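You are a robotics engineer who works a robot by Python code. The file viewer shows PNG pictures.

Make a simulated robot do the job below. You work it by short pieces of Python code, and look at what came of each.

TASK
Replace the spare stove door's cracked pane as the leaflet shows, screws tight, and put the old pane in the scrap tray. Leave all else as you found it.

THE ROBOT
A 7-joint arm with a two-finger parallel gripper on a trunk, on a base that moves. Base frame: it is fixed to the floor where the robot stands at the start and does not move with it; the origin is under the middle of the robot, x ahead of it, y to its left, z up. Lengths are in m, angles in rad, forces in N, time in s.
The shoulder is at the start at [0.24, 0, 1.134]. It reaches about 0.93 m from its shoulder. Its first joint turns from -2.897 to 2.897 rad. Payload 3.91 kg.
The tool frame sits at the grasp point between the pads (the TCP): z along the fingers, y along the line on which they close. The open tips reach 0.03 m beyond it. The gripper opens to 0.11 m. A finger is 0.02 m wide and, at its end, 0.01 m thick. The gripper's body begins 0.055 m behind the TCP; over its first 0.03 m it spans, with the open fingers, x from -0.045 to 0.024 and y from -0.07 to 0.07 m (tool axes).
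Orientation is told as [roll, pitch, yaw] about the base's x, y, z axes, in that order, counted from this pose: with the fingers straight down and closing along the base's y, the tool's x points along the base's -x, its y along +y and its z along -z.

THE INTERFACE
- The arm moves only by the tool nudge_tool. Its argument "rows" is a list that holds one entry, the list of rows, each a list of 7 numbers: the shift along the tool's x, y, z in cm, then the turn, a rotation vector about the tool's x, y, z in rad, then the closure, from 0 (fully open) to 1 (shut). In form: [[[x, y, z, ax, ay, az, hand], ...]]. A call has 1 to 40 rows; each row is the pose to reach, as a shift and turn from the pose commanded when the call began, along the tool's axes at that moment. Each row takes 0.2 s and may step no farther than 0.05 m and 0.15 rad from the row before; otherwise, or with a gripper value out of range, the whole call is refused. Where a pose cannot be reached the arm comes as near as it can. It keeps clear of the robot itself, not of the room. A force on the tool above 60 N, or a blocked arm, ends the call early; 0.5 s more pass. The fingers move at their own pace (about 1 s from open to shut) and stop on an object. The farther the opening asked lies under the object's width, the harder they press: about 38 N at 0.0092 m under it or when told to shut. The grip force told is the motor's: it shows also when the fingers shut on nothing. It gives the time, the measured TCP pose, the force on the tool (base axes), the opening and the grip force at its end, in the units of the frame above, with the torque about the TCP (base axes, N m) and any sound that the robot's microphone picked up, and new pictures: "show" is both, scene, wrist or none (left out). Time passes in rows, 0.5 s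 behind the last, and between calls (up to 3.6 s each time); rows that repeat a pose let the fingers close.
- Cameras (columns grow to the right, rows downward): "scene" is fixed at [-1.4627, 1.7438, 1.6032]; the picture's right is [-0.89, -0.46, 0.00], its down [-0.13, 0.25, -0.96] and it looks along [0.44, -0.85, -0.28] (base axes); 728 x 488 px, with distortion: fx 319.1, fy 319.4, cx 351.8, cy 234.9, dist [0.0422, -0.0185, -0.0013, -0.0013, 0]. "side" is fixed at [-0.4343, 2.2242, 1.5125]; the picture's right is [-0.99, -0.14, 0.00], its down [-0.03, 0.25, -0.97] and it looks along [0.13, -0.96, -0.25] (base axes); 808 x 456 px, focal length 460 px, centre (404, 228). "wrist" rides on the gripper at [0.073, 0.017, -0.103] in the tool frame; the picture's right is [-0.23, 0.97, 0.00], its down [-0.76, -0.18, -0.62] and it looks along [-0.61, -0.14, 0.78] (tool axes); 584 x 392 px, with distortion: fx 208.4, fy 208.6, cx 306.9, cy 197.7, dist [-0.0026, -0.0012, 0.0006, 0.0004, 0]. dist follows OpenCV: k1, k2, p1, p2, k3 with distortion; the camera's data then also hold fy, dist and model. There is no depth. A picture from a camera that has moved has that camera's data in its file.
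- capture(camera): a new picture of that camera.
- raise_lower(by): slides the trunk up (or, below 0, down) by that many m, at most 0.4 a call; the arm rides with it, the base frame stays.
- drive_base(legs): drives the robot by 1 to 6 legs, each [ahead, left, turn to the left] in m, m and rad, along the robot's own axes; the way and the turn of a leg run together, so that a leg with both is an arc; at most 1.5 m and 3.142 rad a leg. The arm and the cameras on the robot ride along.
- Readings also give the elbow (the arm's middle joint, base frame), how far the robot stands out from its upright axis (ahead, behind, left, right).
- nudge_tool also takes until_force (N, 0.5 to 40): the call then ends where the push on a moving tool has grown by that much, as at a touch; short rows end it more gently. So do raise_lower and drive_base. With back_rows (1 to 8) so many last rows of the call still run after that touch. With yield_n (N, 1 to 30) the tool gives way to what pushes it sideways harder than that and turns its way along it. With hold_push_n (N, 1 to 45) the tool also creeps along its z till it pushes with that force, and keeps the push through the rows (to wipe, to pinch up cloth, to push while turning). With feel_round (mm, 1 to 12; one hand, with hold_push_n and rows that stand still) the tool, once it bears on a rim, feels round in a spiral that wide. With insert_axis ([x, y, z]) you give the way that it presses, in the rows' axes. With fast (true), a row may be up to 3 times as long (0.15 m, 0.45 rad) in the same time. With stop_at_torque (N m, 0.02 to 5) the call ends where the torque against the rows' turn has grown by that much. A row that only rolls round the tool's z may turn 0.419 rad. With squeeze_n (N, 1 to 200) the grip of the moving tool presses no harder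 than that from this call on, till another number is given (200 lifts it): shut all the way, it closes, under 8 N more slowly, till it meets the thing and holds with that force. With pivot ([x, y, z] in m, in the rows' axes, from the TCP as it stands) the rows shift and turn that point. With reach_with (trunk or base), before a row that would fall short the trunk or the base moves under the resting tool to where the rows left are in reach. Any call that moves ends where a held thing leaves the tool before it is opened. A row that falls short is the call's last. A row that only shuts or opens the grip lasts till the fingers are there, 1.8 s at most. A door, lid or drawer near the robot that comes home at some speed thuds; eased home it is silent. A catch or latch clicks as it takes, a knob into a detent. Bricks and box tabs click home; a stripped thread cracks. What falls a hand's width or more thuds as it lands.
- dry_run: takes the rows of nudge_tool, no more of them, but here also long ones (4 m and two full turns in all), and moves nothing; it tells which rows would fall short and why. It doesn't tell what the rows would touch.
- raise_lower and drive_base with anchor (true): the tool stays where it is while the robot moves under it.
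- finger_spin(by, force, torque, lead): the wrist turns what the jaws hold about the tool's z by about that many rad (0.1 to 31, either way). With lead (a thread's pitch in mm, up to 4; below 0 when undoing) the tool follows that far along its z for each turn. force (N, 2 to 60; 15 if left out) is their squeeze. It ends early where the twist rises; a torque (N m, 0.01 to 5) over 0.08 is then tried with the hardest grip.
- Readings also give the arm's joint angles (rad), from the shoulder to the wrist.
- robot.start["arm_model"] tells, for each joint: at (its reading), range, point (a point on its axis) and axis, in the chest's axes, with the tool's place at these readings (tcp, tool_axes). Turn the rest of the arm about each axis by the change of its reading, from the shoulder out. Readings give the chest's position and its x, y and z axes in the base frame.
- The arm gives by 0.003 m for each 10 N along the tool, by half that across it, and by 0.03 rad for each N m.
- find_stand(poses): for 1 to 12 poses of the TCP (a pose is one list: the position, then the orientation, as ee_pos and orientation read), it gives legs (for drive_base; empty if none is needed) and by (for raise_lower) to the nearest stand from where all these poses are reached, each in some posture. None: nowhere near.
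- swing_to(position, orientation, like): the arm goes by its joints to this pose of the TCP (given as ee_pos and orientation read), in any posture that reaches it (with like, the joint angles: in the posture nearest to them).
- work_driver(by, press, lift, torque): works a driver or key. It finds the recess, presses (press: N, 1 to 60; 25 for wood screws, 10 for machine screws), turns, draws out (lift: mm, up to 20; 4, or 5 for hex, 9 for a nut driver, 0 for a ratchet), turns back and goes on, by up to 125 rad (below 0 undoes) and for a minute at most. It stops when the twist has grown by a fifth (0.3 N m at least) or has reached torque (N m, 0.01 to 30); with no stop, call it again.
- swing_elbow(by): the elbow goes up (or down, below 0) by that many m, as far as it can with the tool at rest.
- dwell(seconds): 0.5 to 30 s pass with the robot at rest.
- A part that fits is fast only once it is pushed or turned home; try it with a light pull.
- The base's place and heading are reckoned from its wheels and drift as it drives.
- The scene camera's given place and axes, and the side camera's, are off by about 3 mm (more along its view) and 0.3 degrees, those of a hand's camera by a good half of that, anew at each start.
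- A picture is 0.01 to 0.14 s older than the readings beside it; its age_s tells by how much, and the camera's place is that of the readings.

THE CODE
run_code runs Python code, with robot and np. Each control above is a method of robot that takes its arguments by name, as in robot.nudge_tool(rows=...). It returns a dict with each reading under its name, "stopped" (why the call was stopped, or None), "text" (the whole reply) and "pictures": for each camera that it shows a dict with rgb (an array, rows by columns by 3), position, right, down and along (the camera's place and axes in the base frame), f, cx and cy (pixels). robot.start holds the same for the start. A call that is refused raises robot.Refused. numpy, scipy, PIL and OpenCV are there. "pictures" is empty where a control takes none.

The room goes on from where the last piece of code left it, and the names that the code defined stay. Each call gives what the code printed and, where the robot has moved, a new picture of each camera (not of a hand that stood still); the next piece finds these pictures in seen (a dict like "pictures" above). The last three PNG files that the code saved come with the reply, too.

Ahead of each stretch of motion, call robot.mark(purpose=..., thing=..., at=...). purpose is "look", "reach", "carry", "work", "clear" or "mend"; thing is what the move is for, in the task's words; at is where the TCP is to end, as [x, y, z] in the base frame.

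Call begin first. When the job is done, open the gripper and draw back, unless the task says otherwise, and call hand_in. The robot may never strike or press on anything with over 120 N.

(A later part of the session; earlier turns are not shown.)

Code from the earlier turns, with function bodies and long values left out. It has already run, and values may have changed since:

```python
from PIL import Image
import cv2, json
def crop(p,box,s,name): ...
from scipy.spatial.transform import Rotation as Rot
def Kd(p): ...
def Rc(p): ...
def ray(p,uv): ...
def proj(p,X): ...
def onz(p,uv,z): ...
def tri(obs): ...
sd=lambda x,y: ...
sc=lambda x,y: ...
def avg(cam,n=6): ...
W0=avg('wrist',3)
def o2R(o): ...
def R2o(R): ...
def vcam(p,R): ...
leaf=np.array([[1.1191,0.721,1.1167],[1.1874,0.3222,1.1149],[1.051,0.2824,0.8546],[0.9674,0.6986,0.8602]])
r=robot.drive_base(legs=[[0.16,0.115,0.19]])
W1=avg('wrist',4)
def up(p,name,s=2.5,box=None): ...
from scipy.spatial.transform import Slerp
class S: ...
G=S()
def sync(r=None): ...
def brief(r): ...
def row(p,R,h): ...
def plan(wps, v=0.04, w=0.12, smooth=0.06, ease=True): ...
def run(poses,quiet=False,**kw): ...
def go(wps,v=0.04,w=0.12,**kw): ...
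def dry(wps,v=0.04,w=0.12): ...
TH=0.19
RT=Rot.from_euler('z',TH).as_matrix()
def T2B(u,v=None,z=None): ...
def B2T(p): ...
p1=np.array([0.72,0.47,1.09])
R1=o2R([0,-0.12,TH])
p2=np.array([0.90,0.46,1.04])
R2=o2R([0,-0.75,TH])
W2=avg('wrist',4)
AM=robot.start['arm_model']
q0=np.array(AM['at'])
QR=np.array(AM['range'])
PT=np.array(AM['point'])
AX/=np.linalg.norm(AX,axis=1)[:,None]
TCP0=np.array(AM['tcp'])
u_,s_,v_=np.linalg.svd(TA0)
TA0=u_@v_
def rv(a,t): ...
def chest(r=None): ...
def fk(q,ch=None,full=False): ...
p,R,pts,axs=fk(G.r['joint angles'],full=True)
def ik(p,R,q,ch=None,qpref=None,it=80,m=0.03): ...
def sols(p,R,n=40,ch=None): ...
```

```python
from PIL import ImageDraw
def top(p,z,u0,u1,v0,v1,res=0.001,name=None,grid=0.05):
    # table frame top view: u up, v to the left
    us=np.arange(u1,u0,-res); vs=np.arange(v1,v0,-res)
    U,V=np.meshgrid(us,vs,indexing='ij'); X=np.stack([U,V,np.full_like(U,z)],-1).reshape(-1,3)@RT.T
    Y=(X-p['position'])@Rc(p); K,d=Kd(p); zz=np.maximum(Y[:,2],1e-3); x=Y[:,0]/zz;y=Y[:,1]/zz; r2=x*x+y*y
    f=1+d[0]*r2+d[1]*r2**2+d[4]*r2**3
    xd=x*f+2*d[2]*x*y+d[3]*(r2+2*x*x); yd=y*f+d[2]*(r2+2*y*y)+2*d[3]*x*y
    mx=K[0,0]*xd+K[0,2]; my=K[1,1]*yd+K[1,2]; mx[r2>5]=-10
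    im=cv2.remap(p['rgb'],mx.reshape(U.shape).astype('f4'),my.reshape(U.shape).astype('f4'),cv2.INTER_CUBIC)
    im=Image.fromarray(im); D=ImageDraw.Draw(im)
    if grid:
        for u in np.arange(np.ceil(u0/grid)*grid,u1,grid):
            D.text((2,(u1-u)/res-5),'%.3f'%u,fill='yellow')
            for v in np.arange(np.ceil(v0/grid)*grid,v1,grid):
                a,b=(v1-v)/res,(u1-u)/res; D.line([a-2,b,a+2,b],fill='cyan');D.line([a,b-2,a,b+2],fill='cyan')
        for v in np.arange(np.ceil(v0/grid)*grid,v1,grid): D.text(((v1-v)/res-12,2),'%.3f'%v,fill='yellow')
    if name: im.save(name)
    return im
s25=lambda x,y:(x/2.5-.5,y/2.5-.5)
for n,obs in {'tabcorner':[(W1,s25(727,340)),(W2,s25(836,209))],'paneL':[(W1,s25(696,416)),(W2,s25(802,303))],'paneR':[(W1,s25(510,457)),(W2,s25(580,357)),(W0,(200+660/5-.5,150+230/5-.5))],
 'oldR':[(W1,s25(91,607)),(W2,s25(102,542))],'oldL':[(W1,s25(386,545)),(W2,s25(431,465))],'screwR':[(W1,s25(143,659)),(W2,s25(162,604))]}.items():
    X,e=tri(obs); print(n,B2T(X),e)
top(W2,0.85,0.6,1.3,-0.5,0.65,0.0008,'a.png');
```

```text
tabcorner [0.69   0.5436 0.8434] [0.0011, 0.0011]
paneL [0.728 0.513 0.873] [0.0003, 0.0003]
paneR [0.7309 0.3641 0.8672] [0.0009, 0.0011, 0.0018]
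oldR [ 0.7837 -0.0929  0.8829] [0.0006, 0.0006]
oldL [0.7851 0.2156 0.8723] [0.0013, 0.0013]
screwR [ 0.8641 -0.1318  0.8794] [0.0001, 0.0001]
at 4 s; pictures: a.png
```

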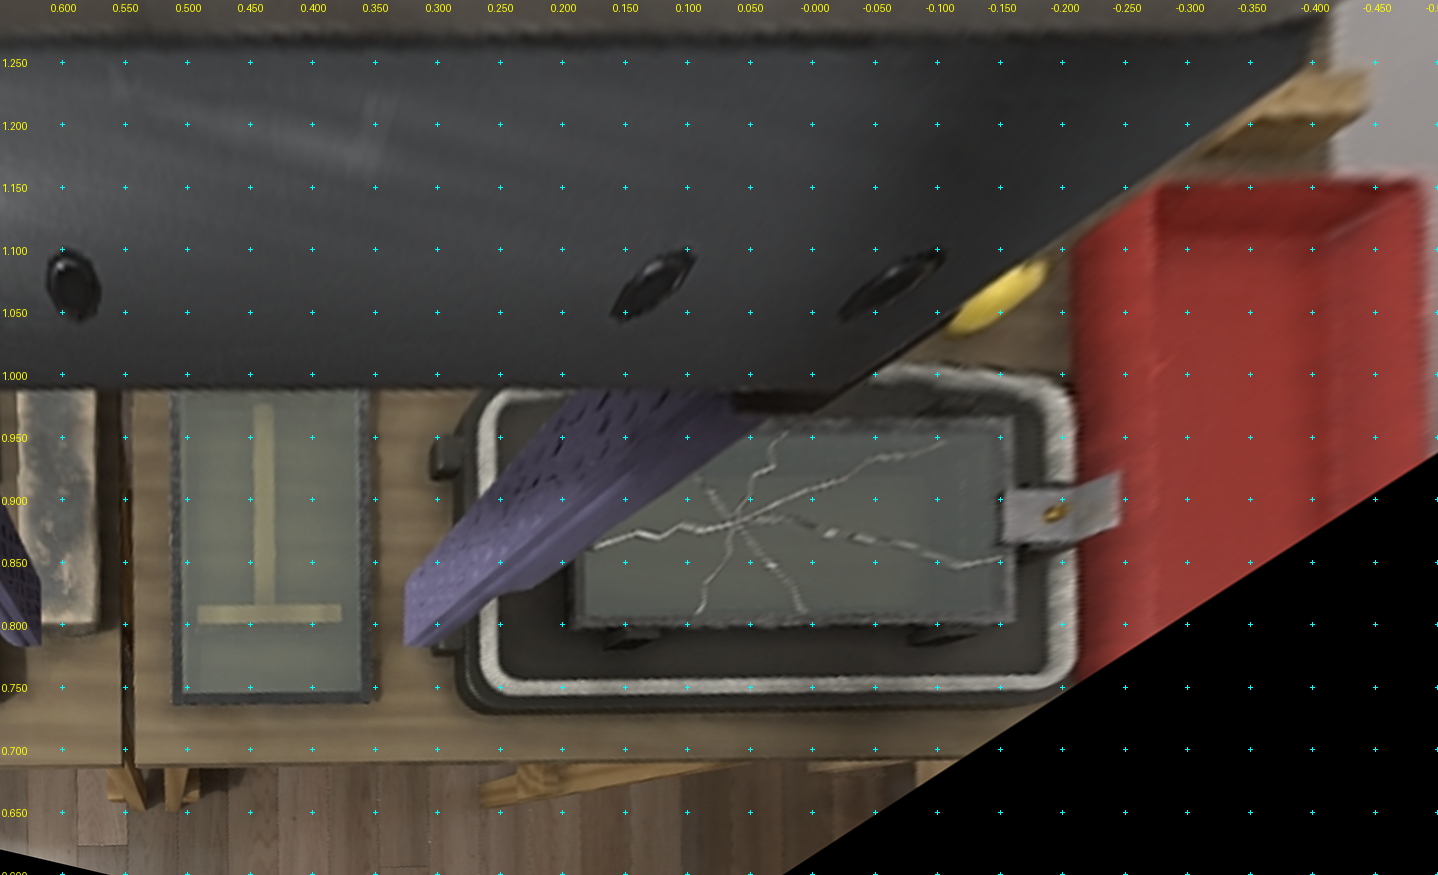

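```python
def RTZ(z,x):
    # tool rotation from tool z and rough tool x, in table axes
    z=np.array(z,float); z/=np.linalg.norm(z); x=np.array(x,float); x=x-z*(x@z); x/=np.linalg.norm(x)
    return RT@np.array([x,np.cross(z,x),z]).T
_run=run
def run(poses,quiet=False,check=True,**kw):
    if check:
        d=robot.dry_run(rows=[[row(*q) for q in poses[:40]]])
        if 'fall short' in d['text'] and 'no row' not in d['text'].lower(): raise RuntimeError(d['text'])
    r=_run(poses,quiet,**kw)
    if 'out of reach' in r['text']: sync(r); raise RuntimeError('fell short')
    return r
pA=T2B(0.84,0.33,1.10); RA=RTZ([0.15,0,-1],[-0.3,1,0])
pB=T2B(1.01,0.40,1.04); RB=RTZ([1,0,-0.9],[0,1,0])
pC=T2B(1.01,0.20,1.04)
print(proj(vcam(pB,RB),leaf),proj(vcam(pC,RB),leaf))
d=dry([(pA,RA,0),(pB,RB,0),(pC,RB,0)]); print(d)
```

```text
[[589.0459 -96.0846]
 [455.4006 266.5148]
 [301.704  259.8474]
 [203.1676  23.3346]] [[-16268573.1444  40847924.5394]
 [      489.6207       173.6491]
 [      273.2715       191.3775]
 [       86.2486      -285.6312]]
every row is in reach
{'stopped': None, 'text': 'every row is in reach', 'every row is in reach': '', 'pictures': {}}
at 4 s; pictures: scene, wrist, side
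```

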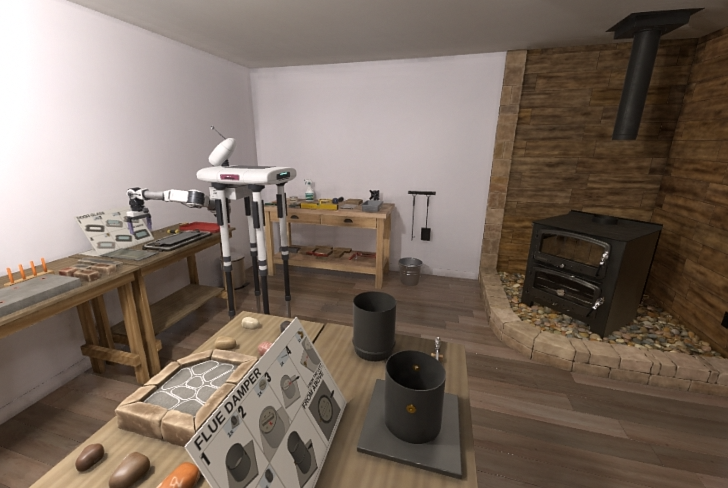

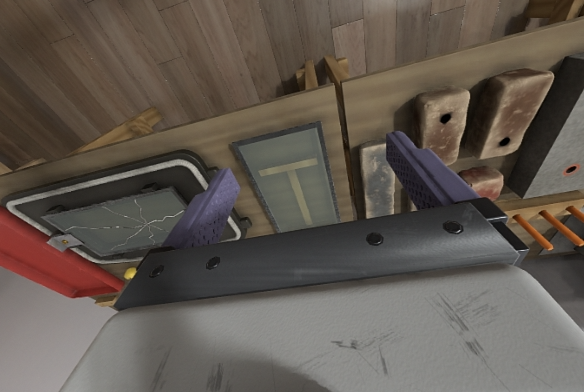

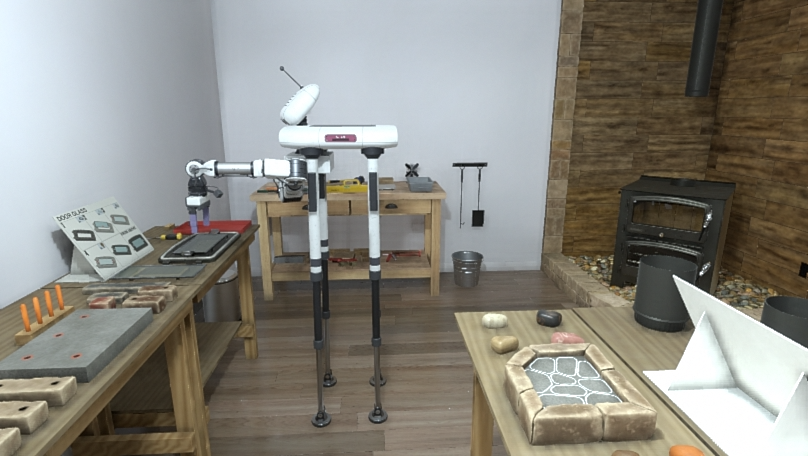

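```python
pA=T2B(0.83,0.31,1.06)
pB=T2B(0.985,0.375,1.055); RB=RTZ([1,0.15,-0.75],[0,1,0])
print(proj(vcam(pB,RB),leaf))
robot.mark(purpose="look",thing="leaflet",at=[float(x) for x in pB])
go([(pA,RA,0)])
W3=avg('wrist',4); up(W3,'a.png')
go([(pB,RB,0)])
W4=avg('wrist',6); up(W4,'b.png')
def rectleaf(p,name,m=0.08,Wd=1500,Hd=1080):
    a=np.linspace(-m,1+m,Wd);b=np.linspace(-m,1+m,Hd);A,B=np.meshgrid(a,b)
    X=(leaf[0]*((1-A)*(1-B))[...,None]+leaf[1]*(A*(1-B))[...,None]+leaf[2]*(A*B)[...,None]+leaf[3]*((1-A)*B)[...,None])
    uv=proj(p,X.reshape(-1,3)-T2B(0.02,-0.005,0)).reshape(Hd,Wd,2).astype('f4')
    Image.fromarray(cv2.remap(p['rgb'],uv[...,0],uv[...,1],cv2.INTER_LANCZOS4)).save(name)
rectleaf(W4,'c.png')
```

```text
[[508.293  -69.8376]
 [448.2231 258.8806]
 [295.6678 266.0652]
 [204.837   26.3828]]
t 6.5 p [0.7564, 0.4607, 1.0619] o [0.144, -0.044, -1.092] F [0.3, 0.6, 0.8] T [-0.01, 0.01, -0.01] w 0.1097 gf 0.2 q [-1.524, 1.85, 1.412, 1.953, 1.319, 1.473, -2.323] elb [0.3693, 0.5166, 1.2392] stop None
   > joints allow a turn about the tool's z of: [5.236, -0.698]
   err mm [-0.1 -0.5  1.9] rot [-0.001 -0.002  0.003]
t 8.7 p [0.8978, 0.5575, 1.056] o [0.933, 0.07, -1.282] F [-1.0, 0.2, 0.3] T [-0.01, 0.04, -0.01] w 0.1097 gf 0.1 q [-1.489, 1.625, 1.497, 1.862, 2.07, 0.848, -2.22] elb [0.3808, 0.5366, 1.1563] stop None
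   > joints allow a turn about the tool's z of: [1.396, -1.745]
   err mm [1.3 3.2 1. ] rot [-0.001 -0.003  0.003]
at 9 s; pictures: scene, wrist, side, a.png, b.png, c.png
```

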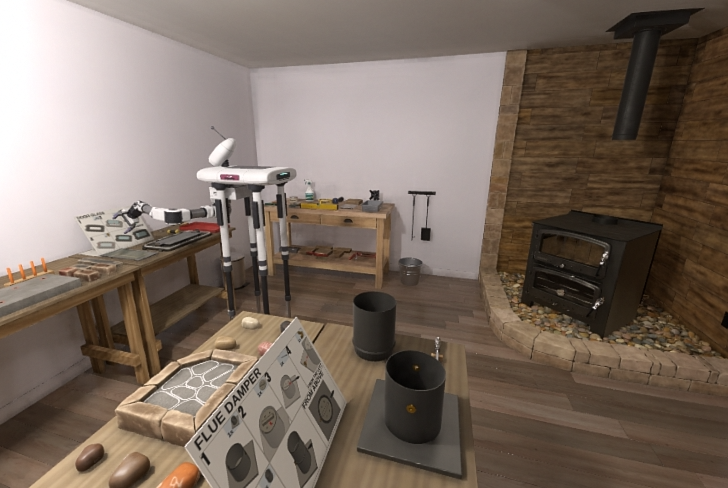

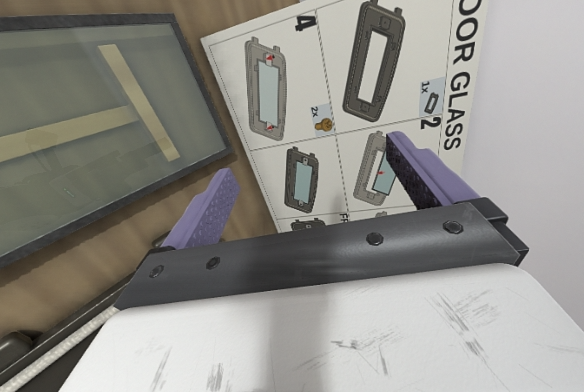

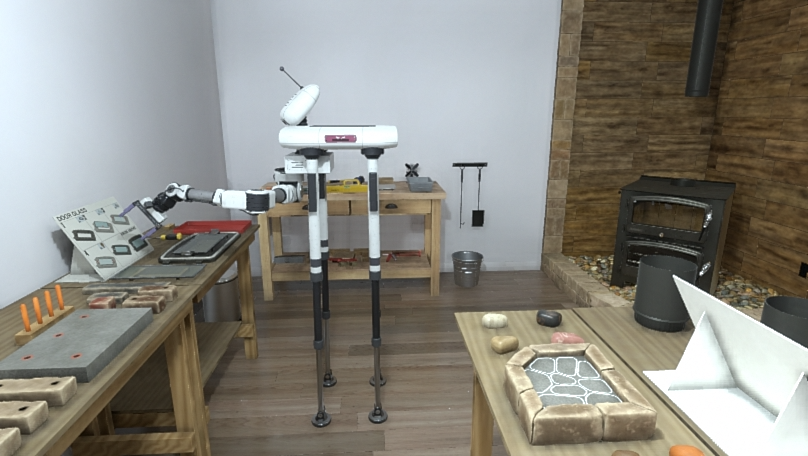

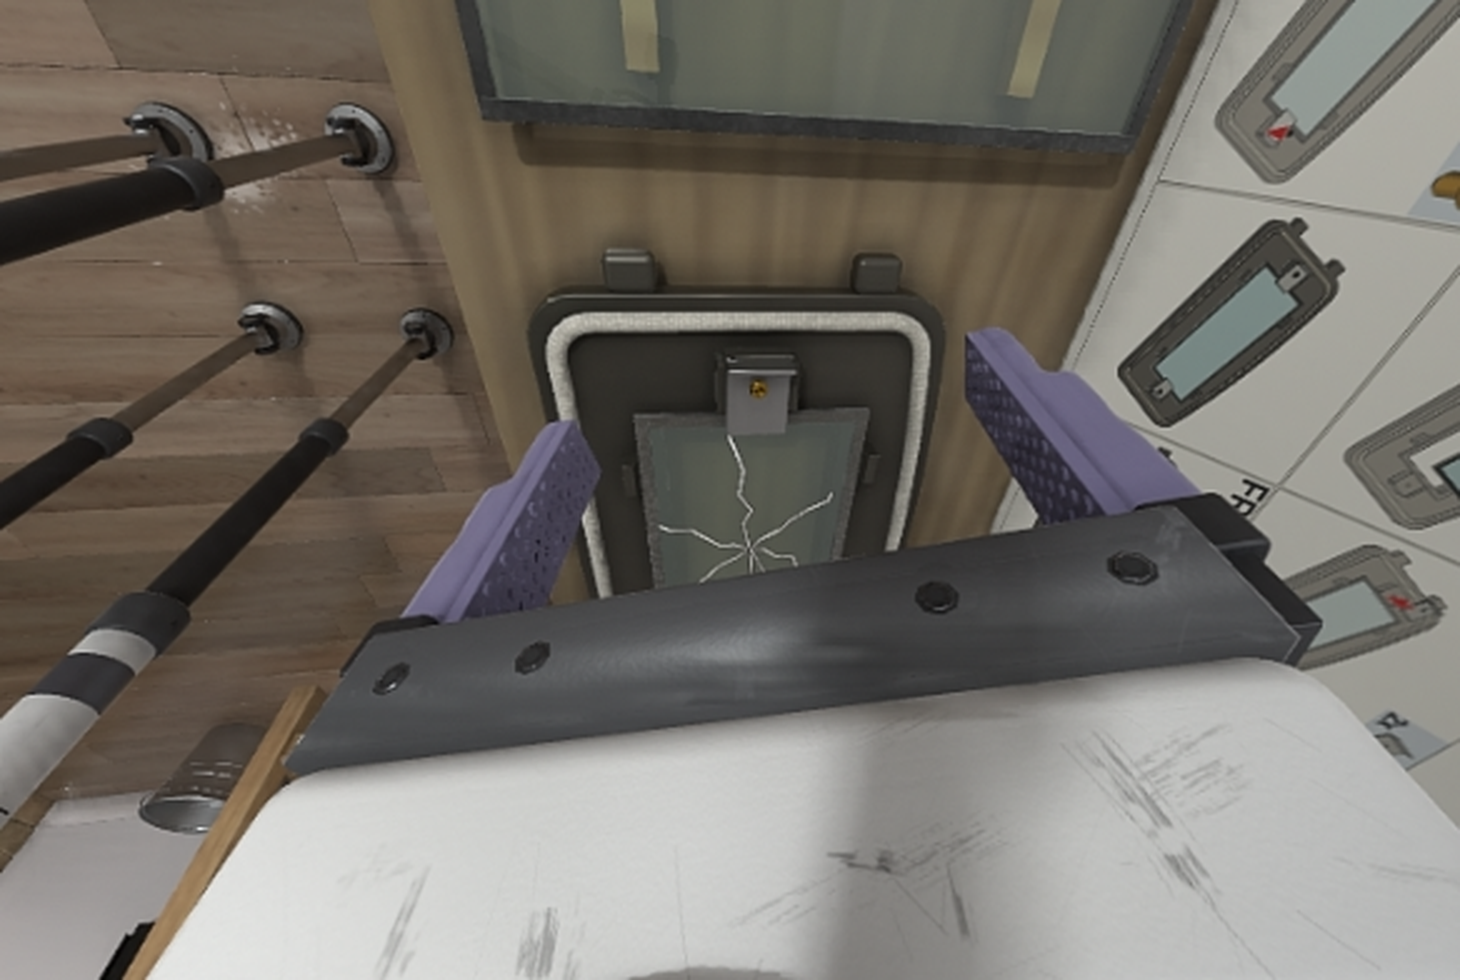

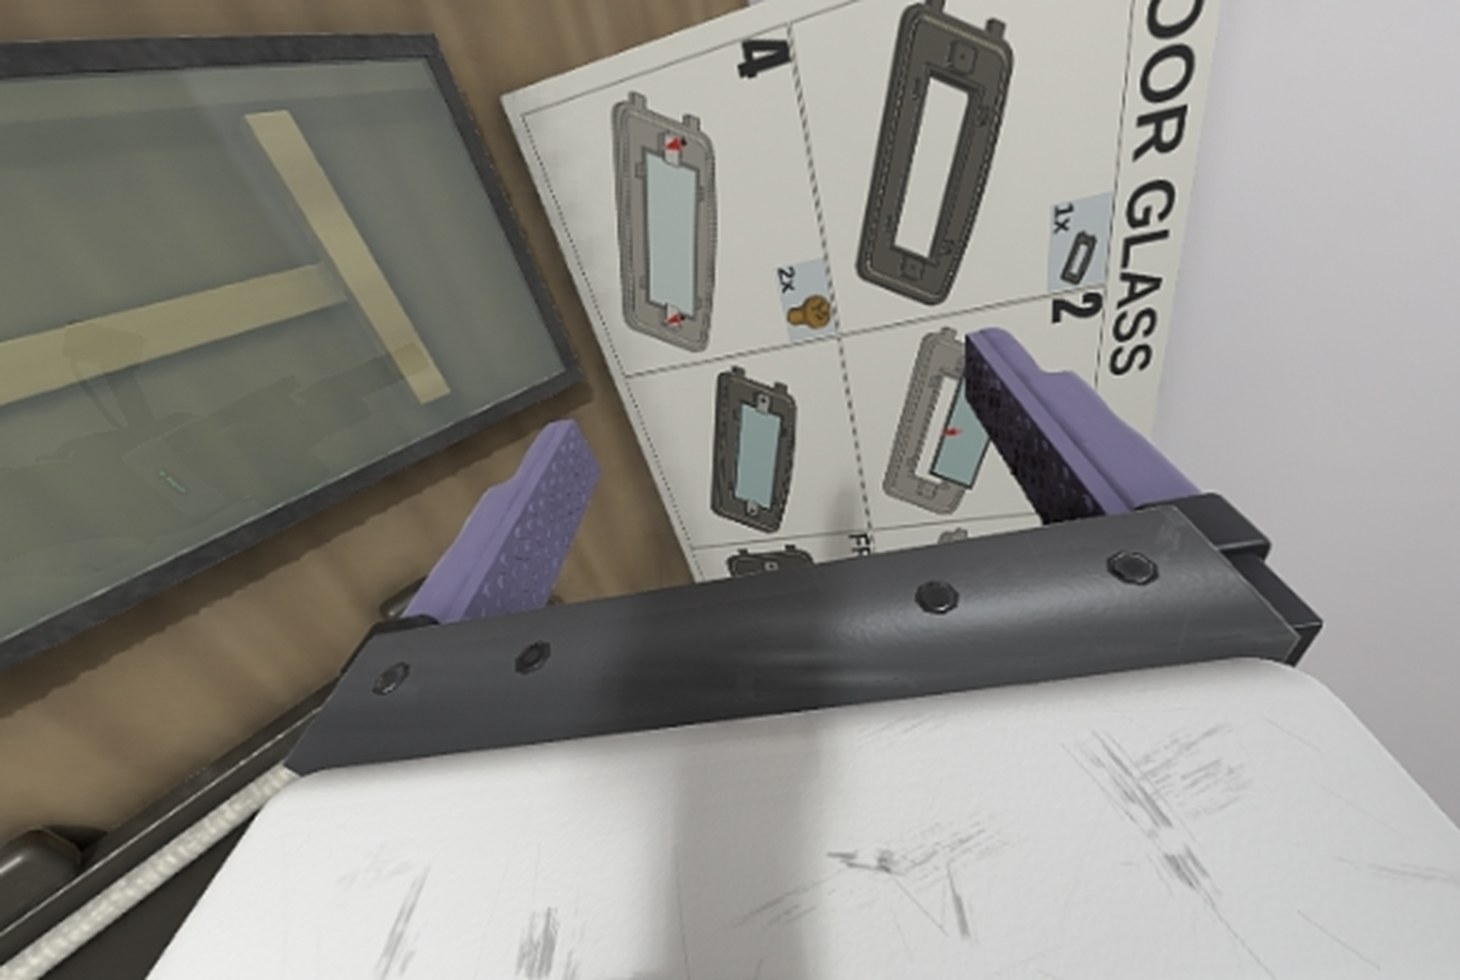

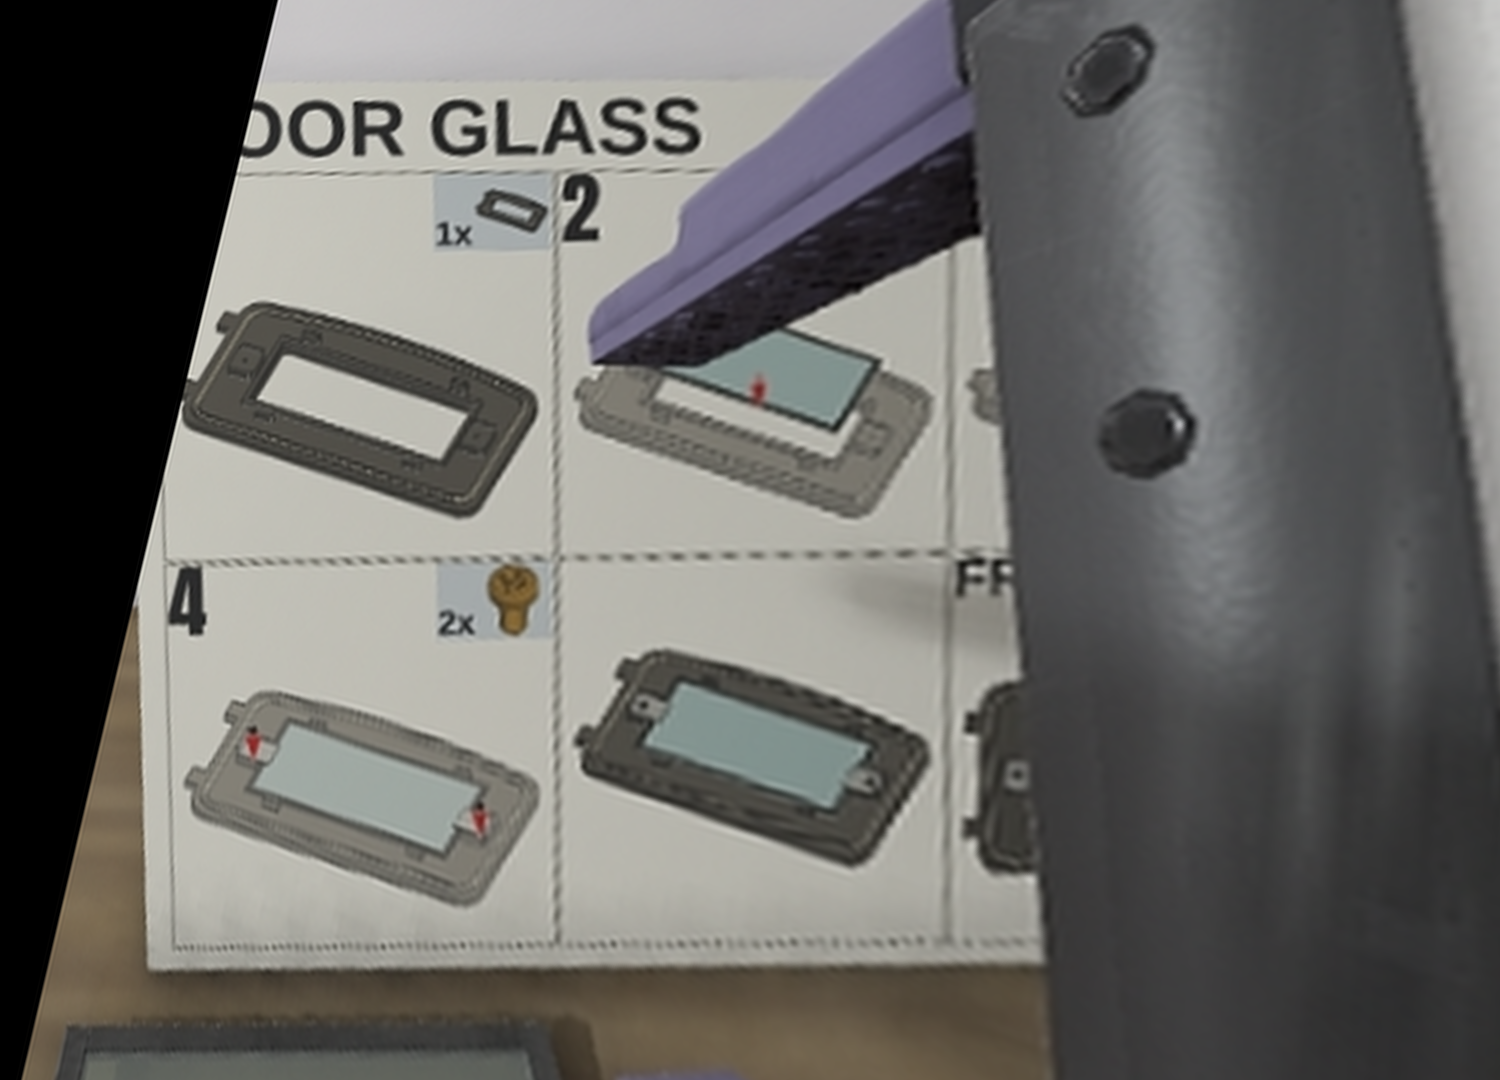

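```python
pC=T2B(0.97,0.14,1.05); RC=RTZ([0.7,0,-1],[0,1,0])
pD=T2B(0.98,-0.09,1.02); RD=RTZ([0.1,0,-1],[0.25,1,0])
robot.mark(purpose="reach",thing="screwdriver",at=[float(x) for x in pD])
go([(pC,RC,0)])
W5=avg('wrist',6); up(W5,'a.png'); rectleaf(W5,'b.png')
go([(pD,RD,0)])
W6=avg('wrist',6); up(W6,'c.png')
```

```text
t 10.7 p [0.9264, 0.3234, 1.0504] o [0.614, 0.001, -1.373] F [0.2, -0.3, 0.3] T [-0.03, 0.02, 0.0] w 0.1097 gf 0.0 q [-1.114, 1.758, 1.466, 1.986, 1.857, 1.22, -2.55] elb [0.5118, 0.5023, 1.2062] stop None
   > joints allow a turn about the tool's z of: [5.585, -1.047]
   err mm [0.3 2.7 0.4] rot [ 0.002 -0.003  0.008]
t 12.7 p [0.9815, 0.0983, 1.0216] o [0.099, 0.032, -1.623] F [0.0, 0.8, 0.1] T [0.0, -0.01, 0.02] w 0.1097 gf 0.0 q [-0.403, 1.77, 1.562, 1.436, 1.464, 1.559, -2.367] elb [0.6963, 0.3397, 1.2061] stop None
   > joints allow a turn about the tool's z of: [5.236, -0.698]
   err mm [2.1 1.6 1.6] rot [ 0.008 -0.003  0.   ]
at 13 s; pictures: scene, wrist, side, a.png, b.png, c.png
```

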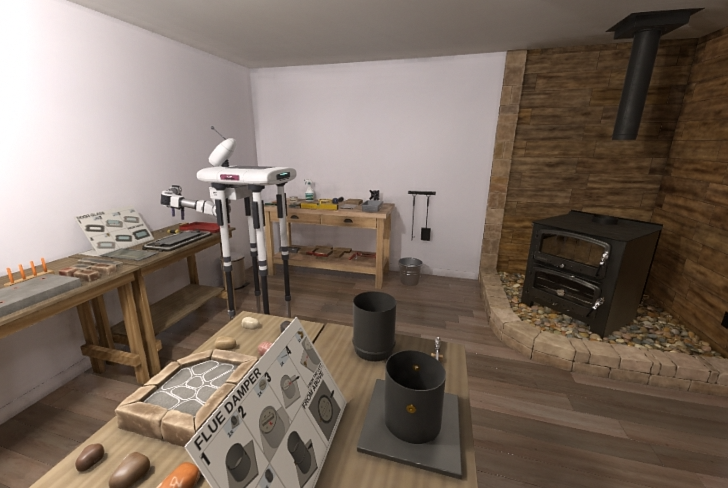

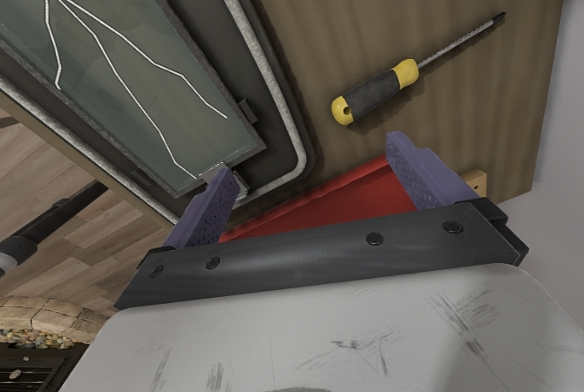

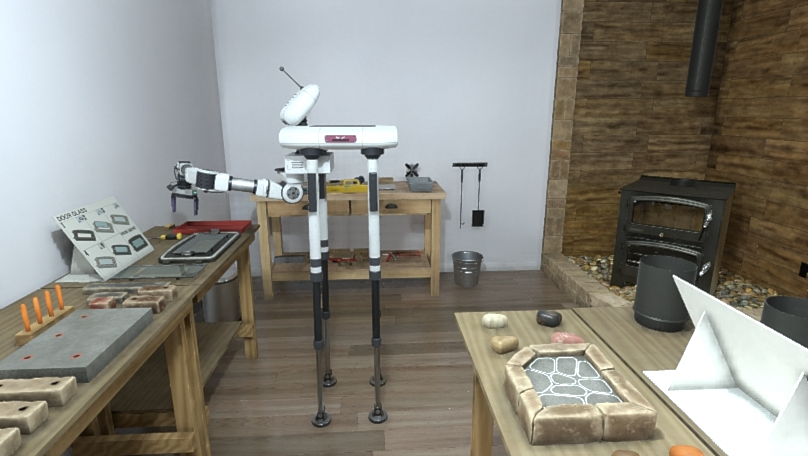

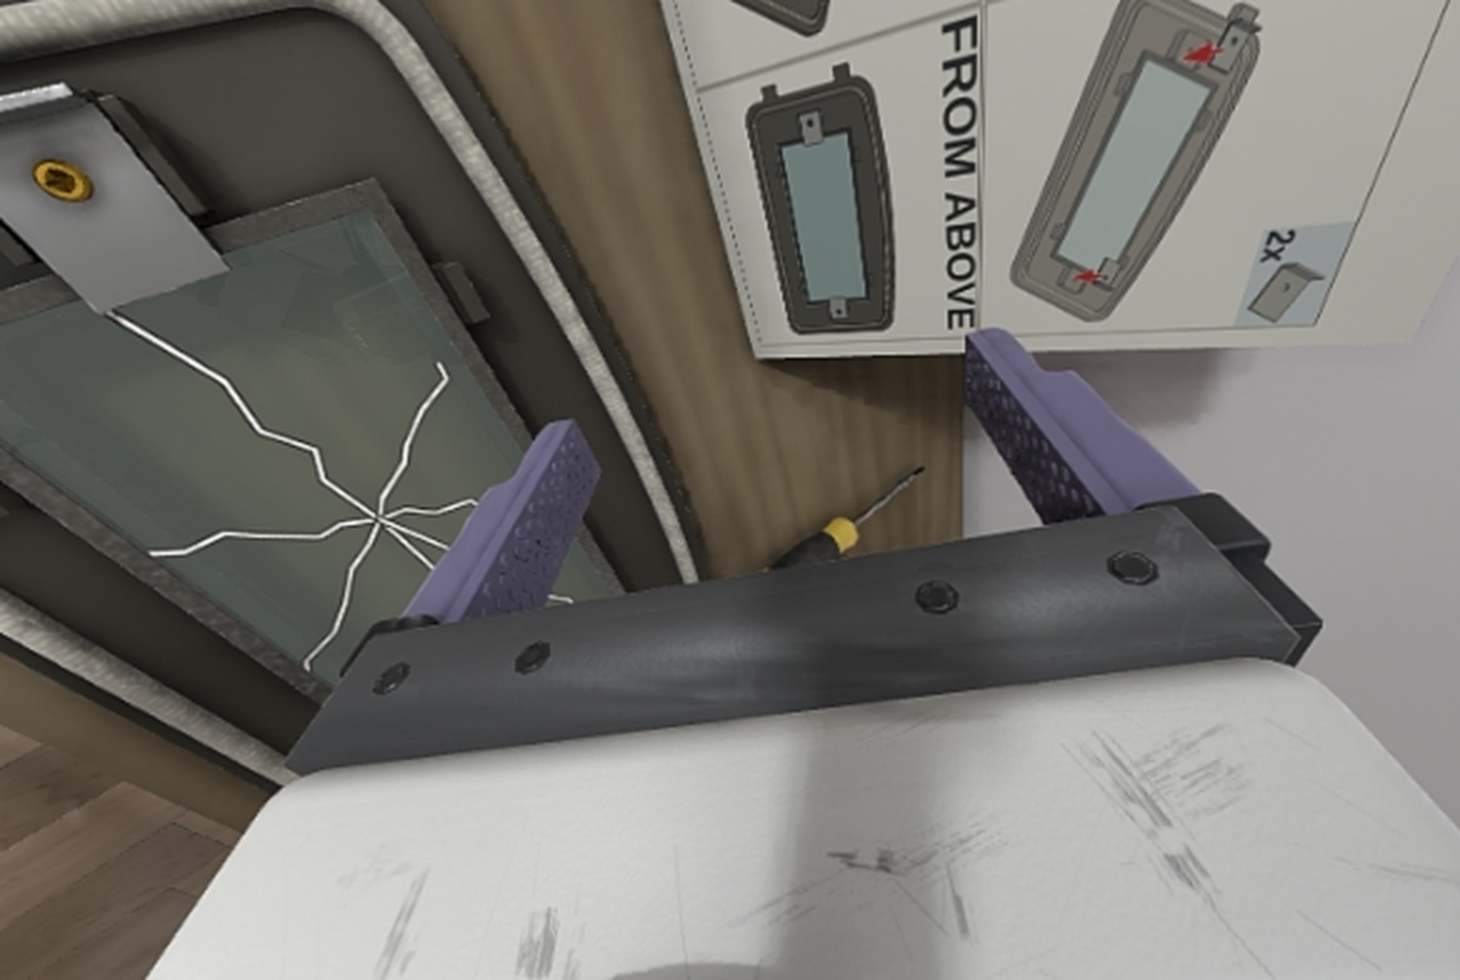

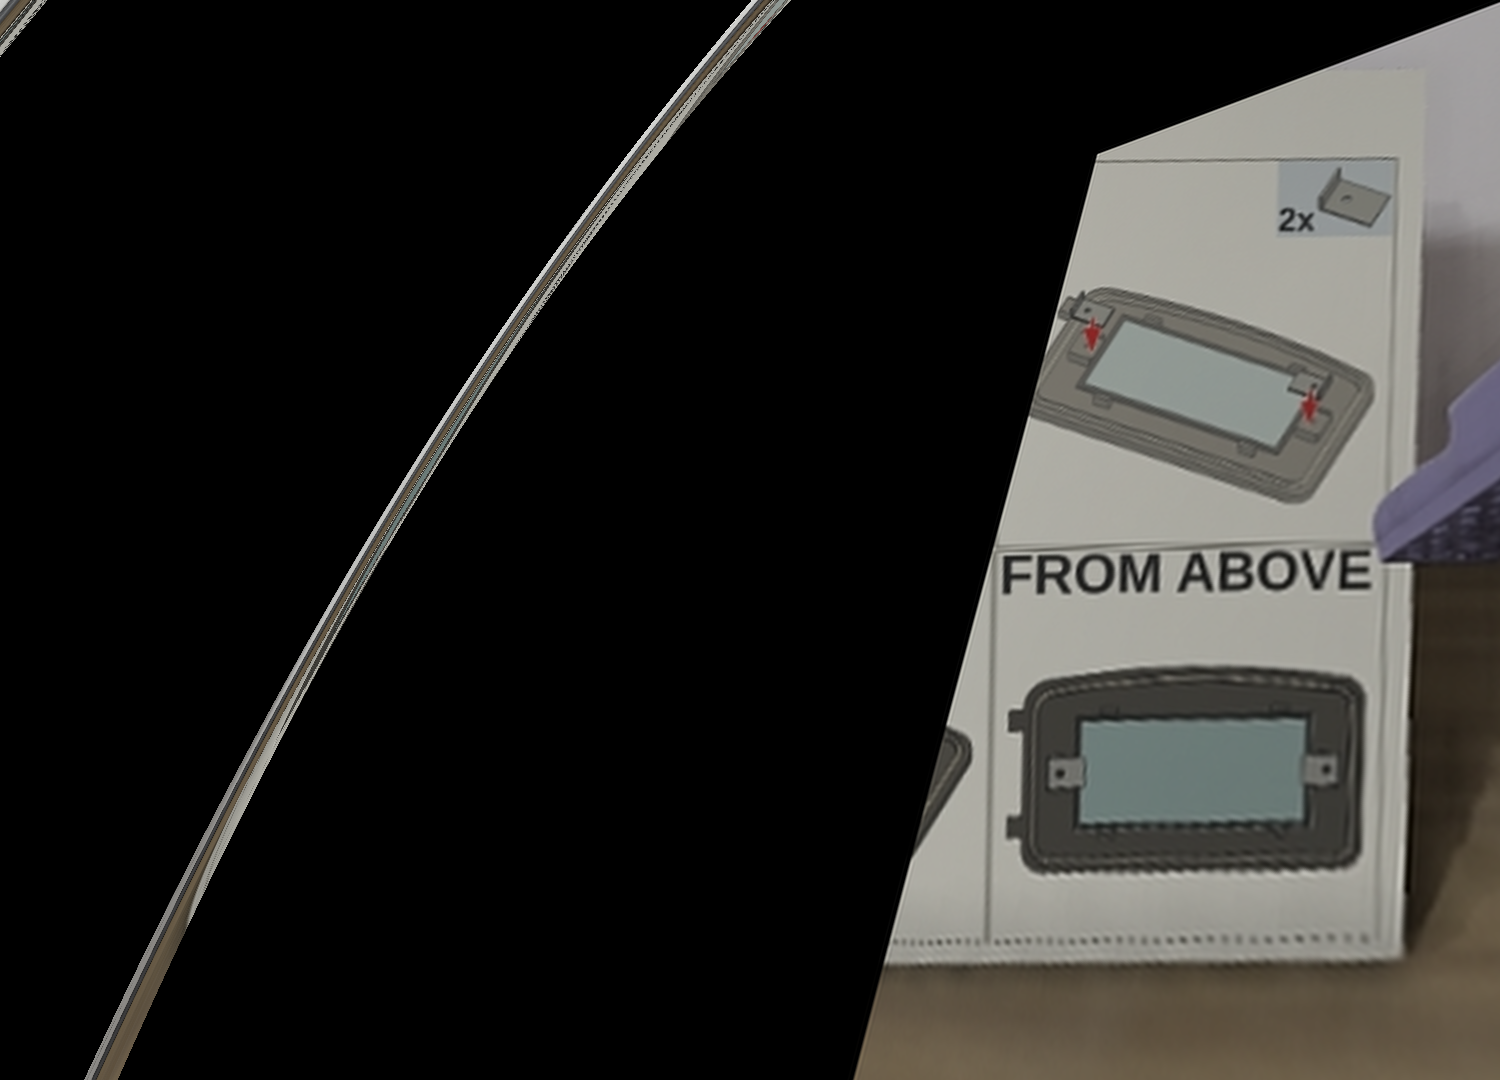

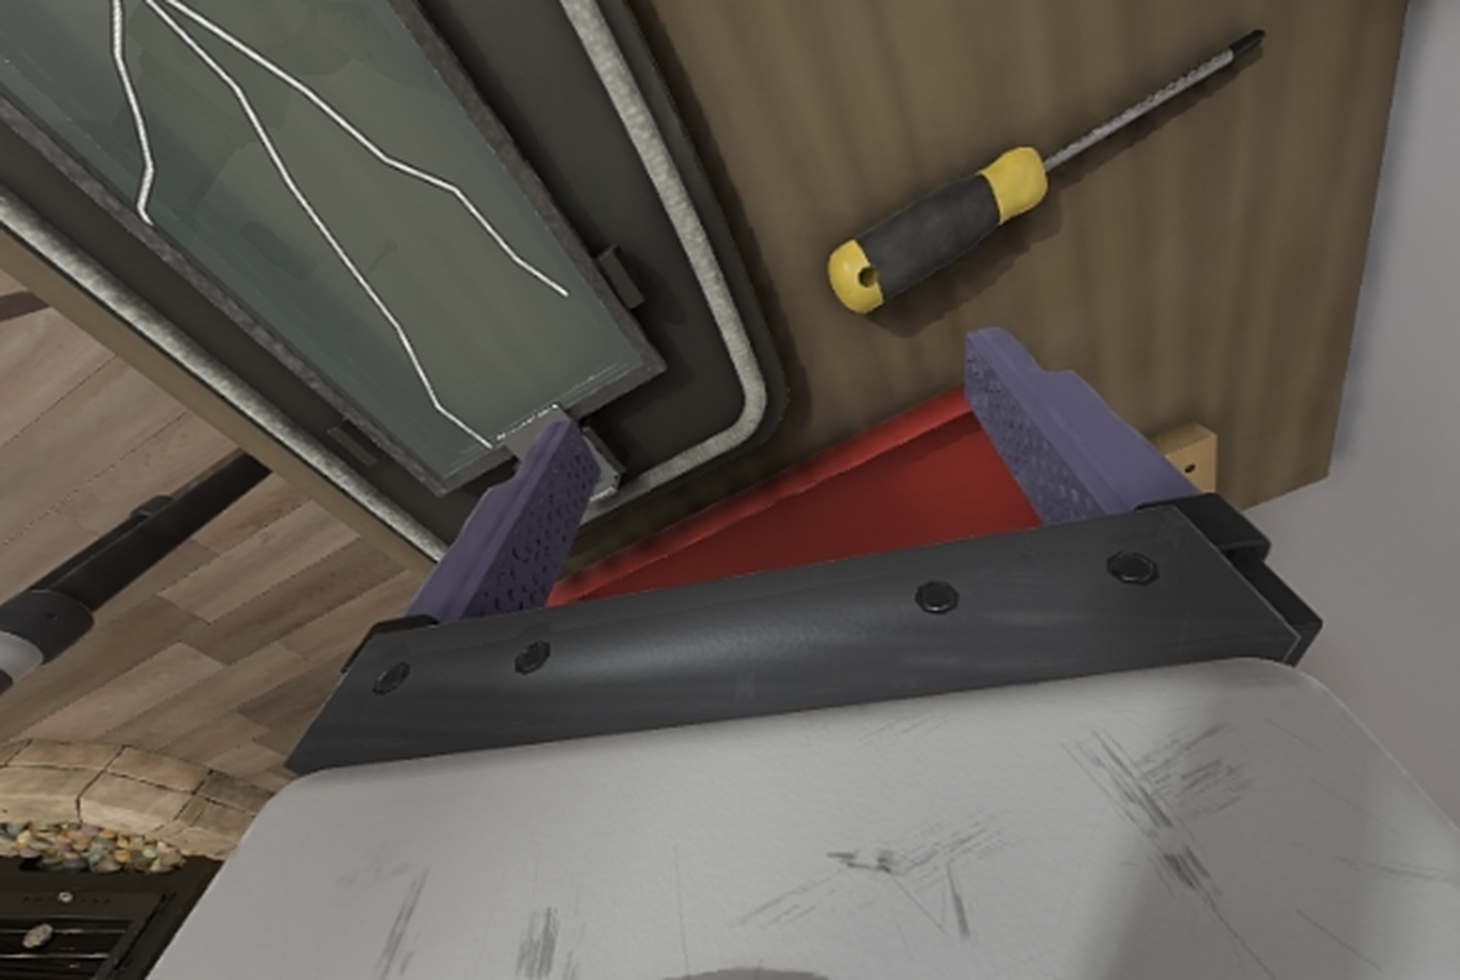

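```python
def zoom(p,box,s,name=None,step=10,gain=1.0,pts=None):
    a=np.clip(255*(p['rgb']/255.)**(1/gain),0,255).astype(np.uint8)
    im=Image.fromarray(a).crop(box); im=im.resize((im.width*s,im.height*s),Image.BICUBIC); D=ImageDraw.Draw(im)
    for x in range(-(-box[0]//step)*step,box[2],step):
        X=(x-box[0]+.5)*s; D.line([X,0,X,6],fill='cyan'); D.text((X+2,6),str(x),fill='cyan')
    for y in range(-(-box[1]//step)*step,box[3],step):
        Y=(y-box[1]+.5)*s; D.line([0,Y,6,Y],fill='cyan'); D.text((8,Y-5),str(y),fill='cyan')
    if pts is not None:
        for x,y in pts:
            X=(x-box[0]+.5)*s;Y=(y-box[1]+.5)*s; D.line([X-4,Y,X+4,Y],fill='red');D.line([X,Y-4,X,Y+4],fill='red')
    if name: im.save(name)
    return im
def zz(box,s): return lambda x,y:(box[0]+x/s-.5,box[1]+y/s-.5)
zoom(W3,(205,90,390,215),8,'a.png',gain=1.5)
zoom(W5,(0,0,210,140),7,'b.png',gain=1.5)
zoom(W6,(120,80,330,230),7,'c.png',gain=1.5)
```

```text
at 13 s; pictures: a.png, b.png, c.png
```

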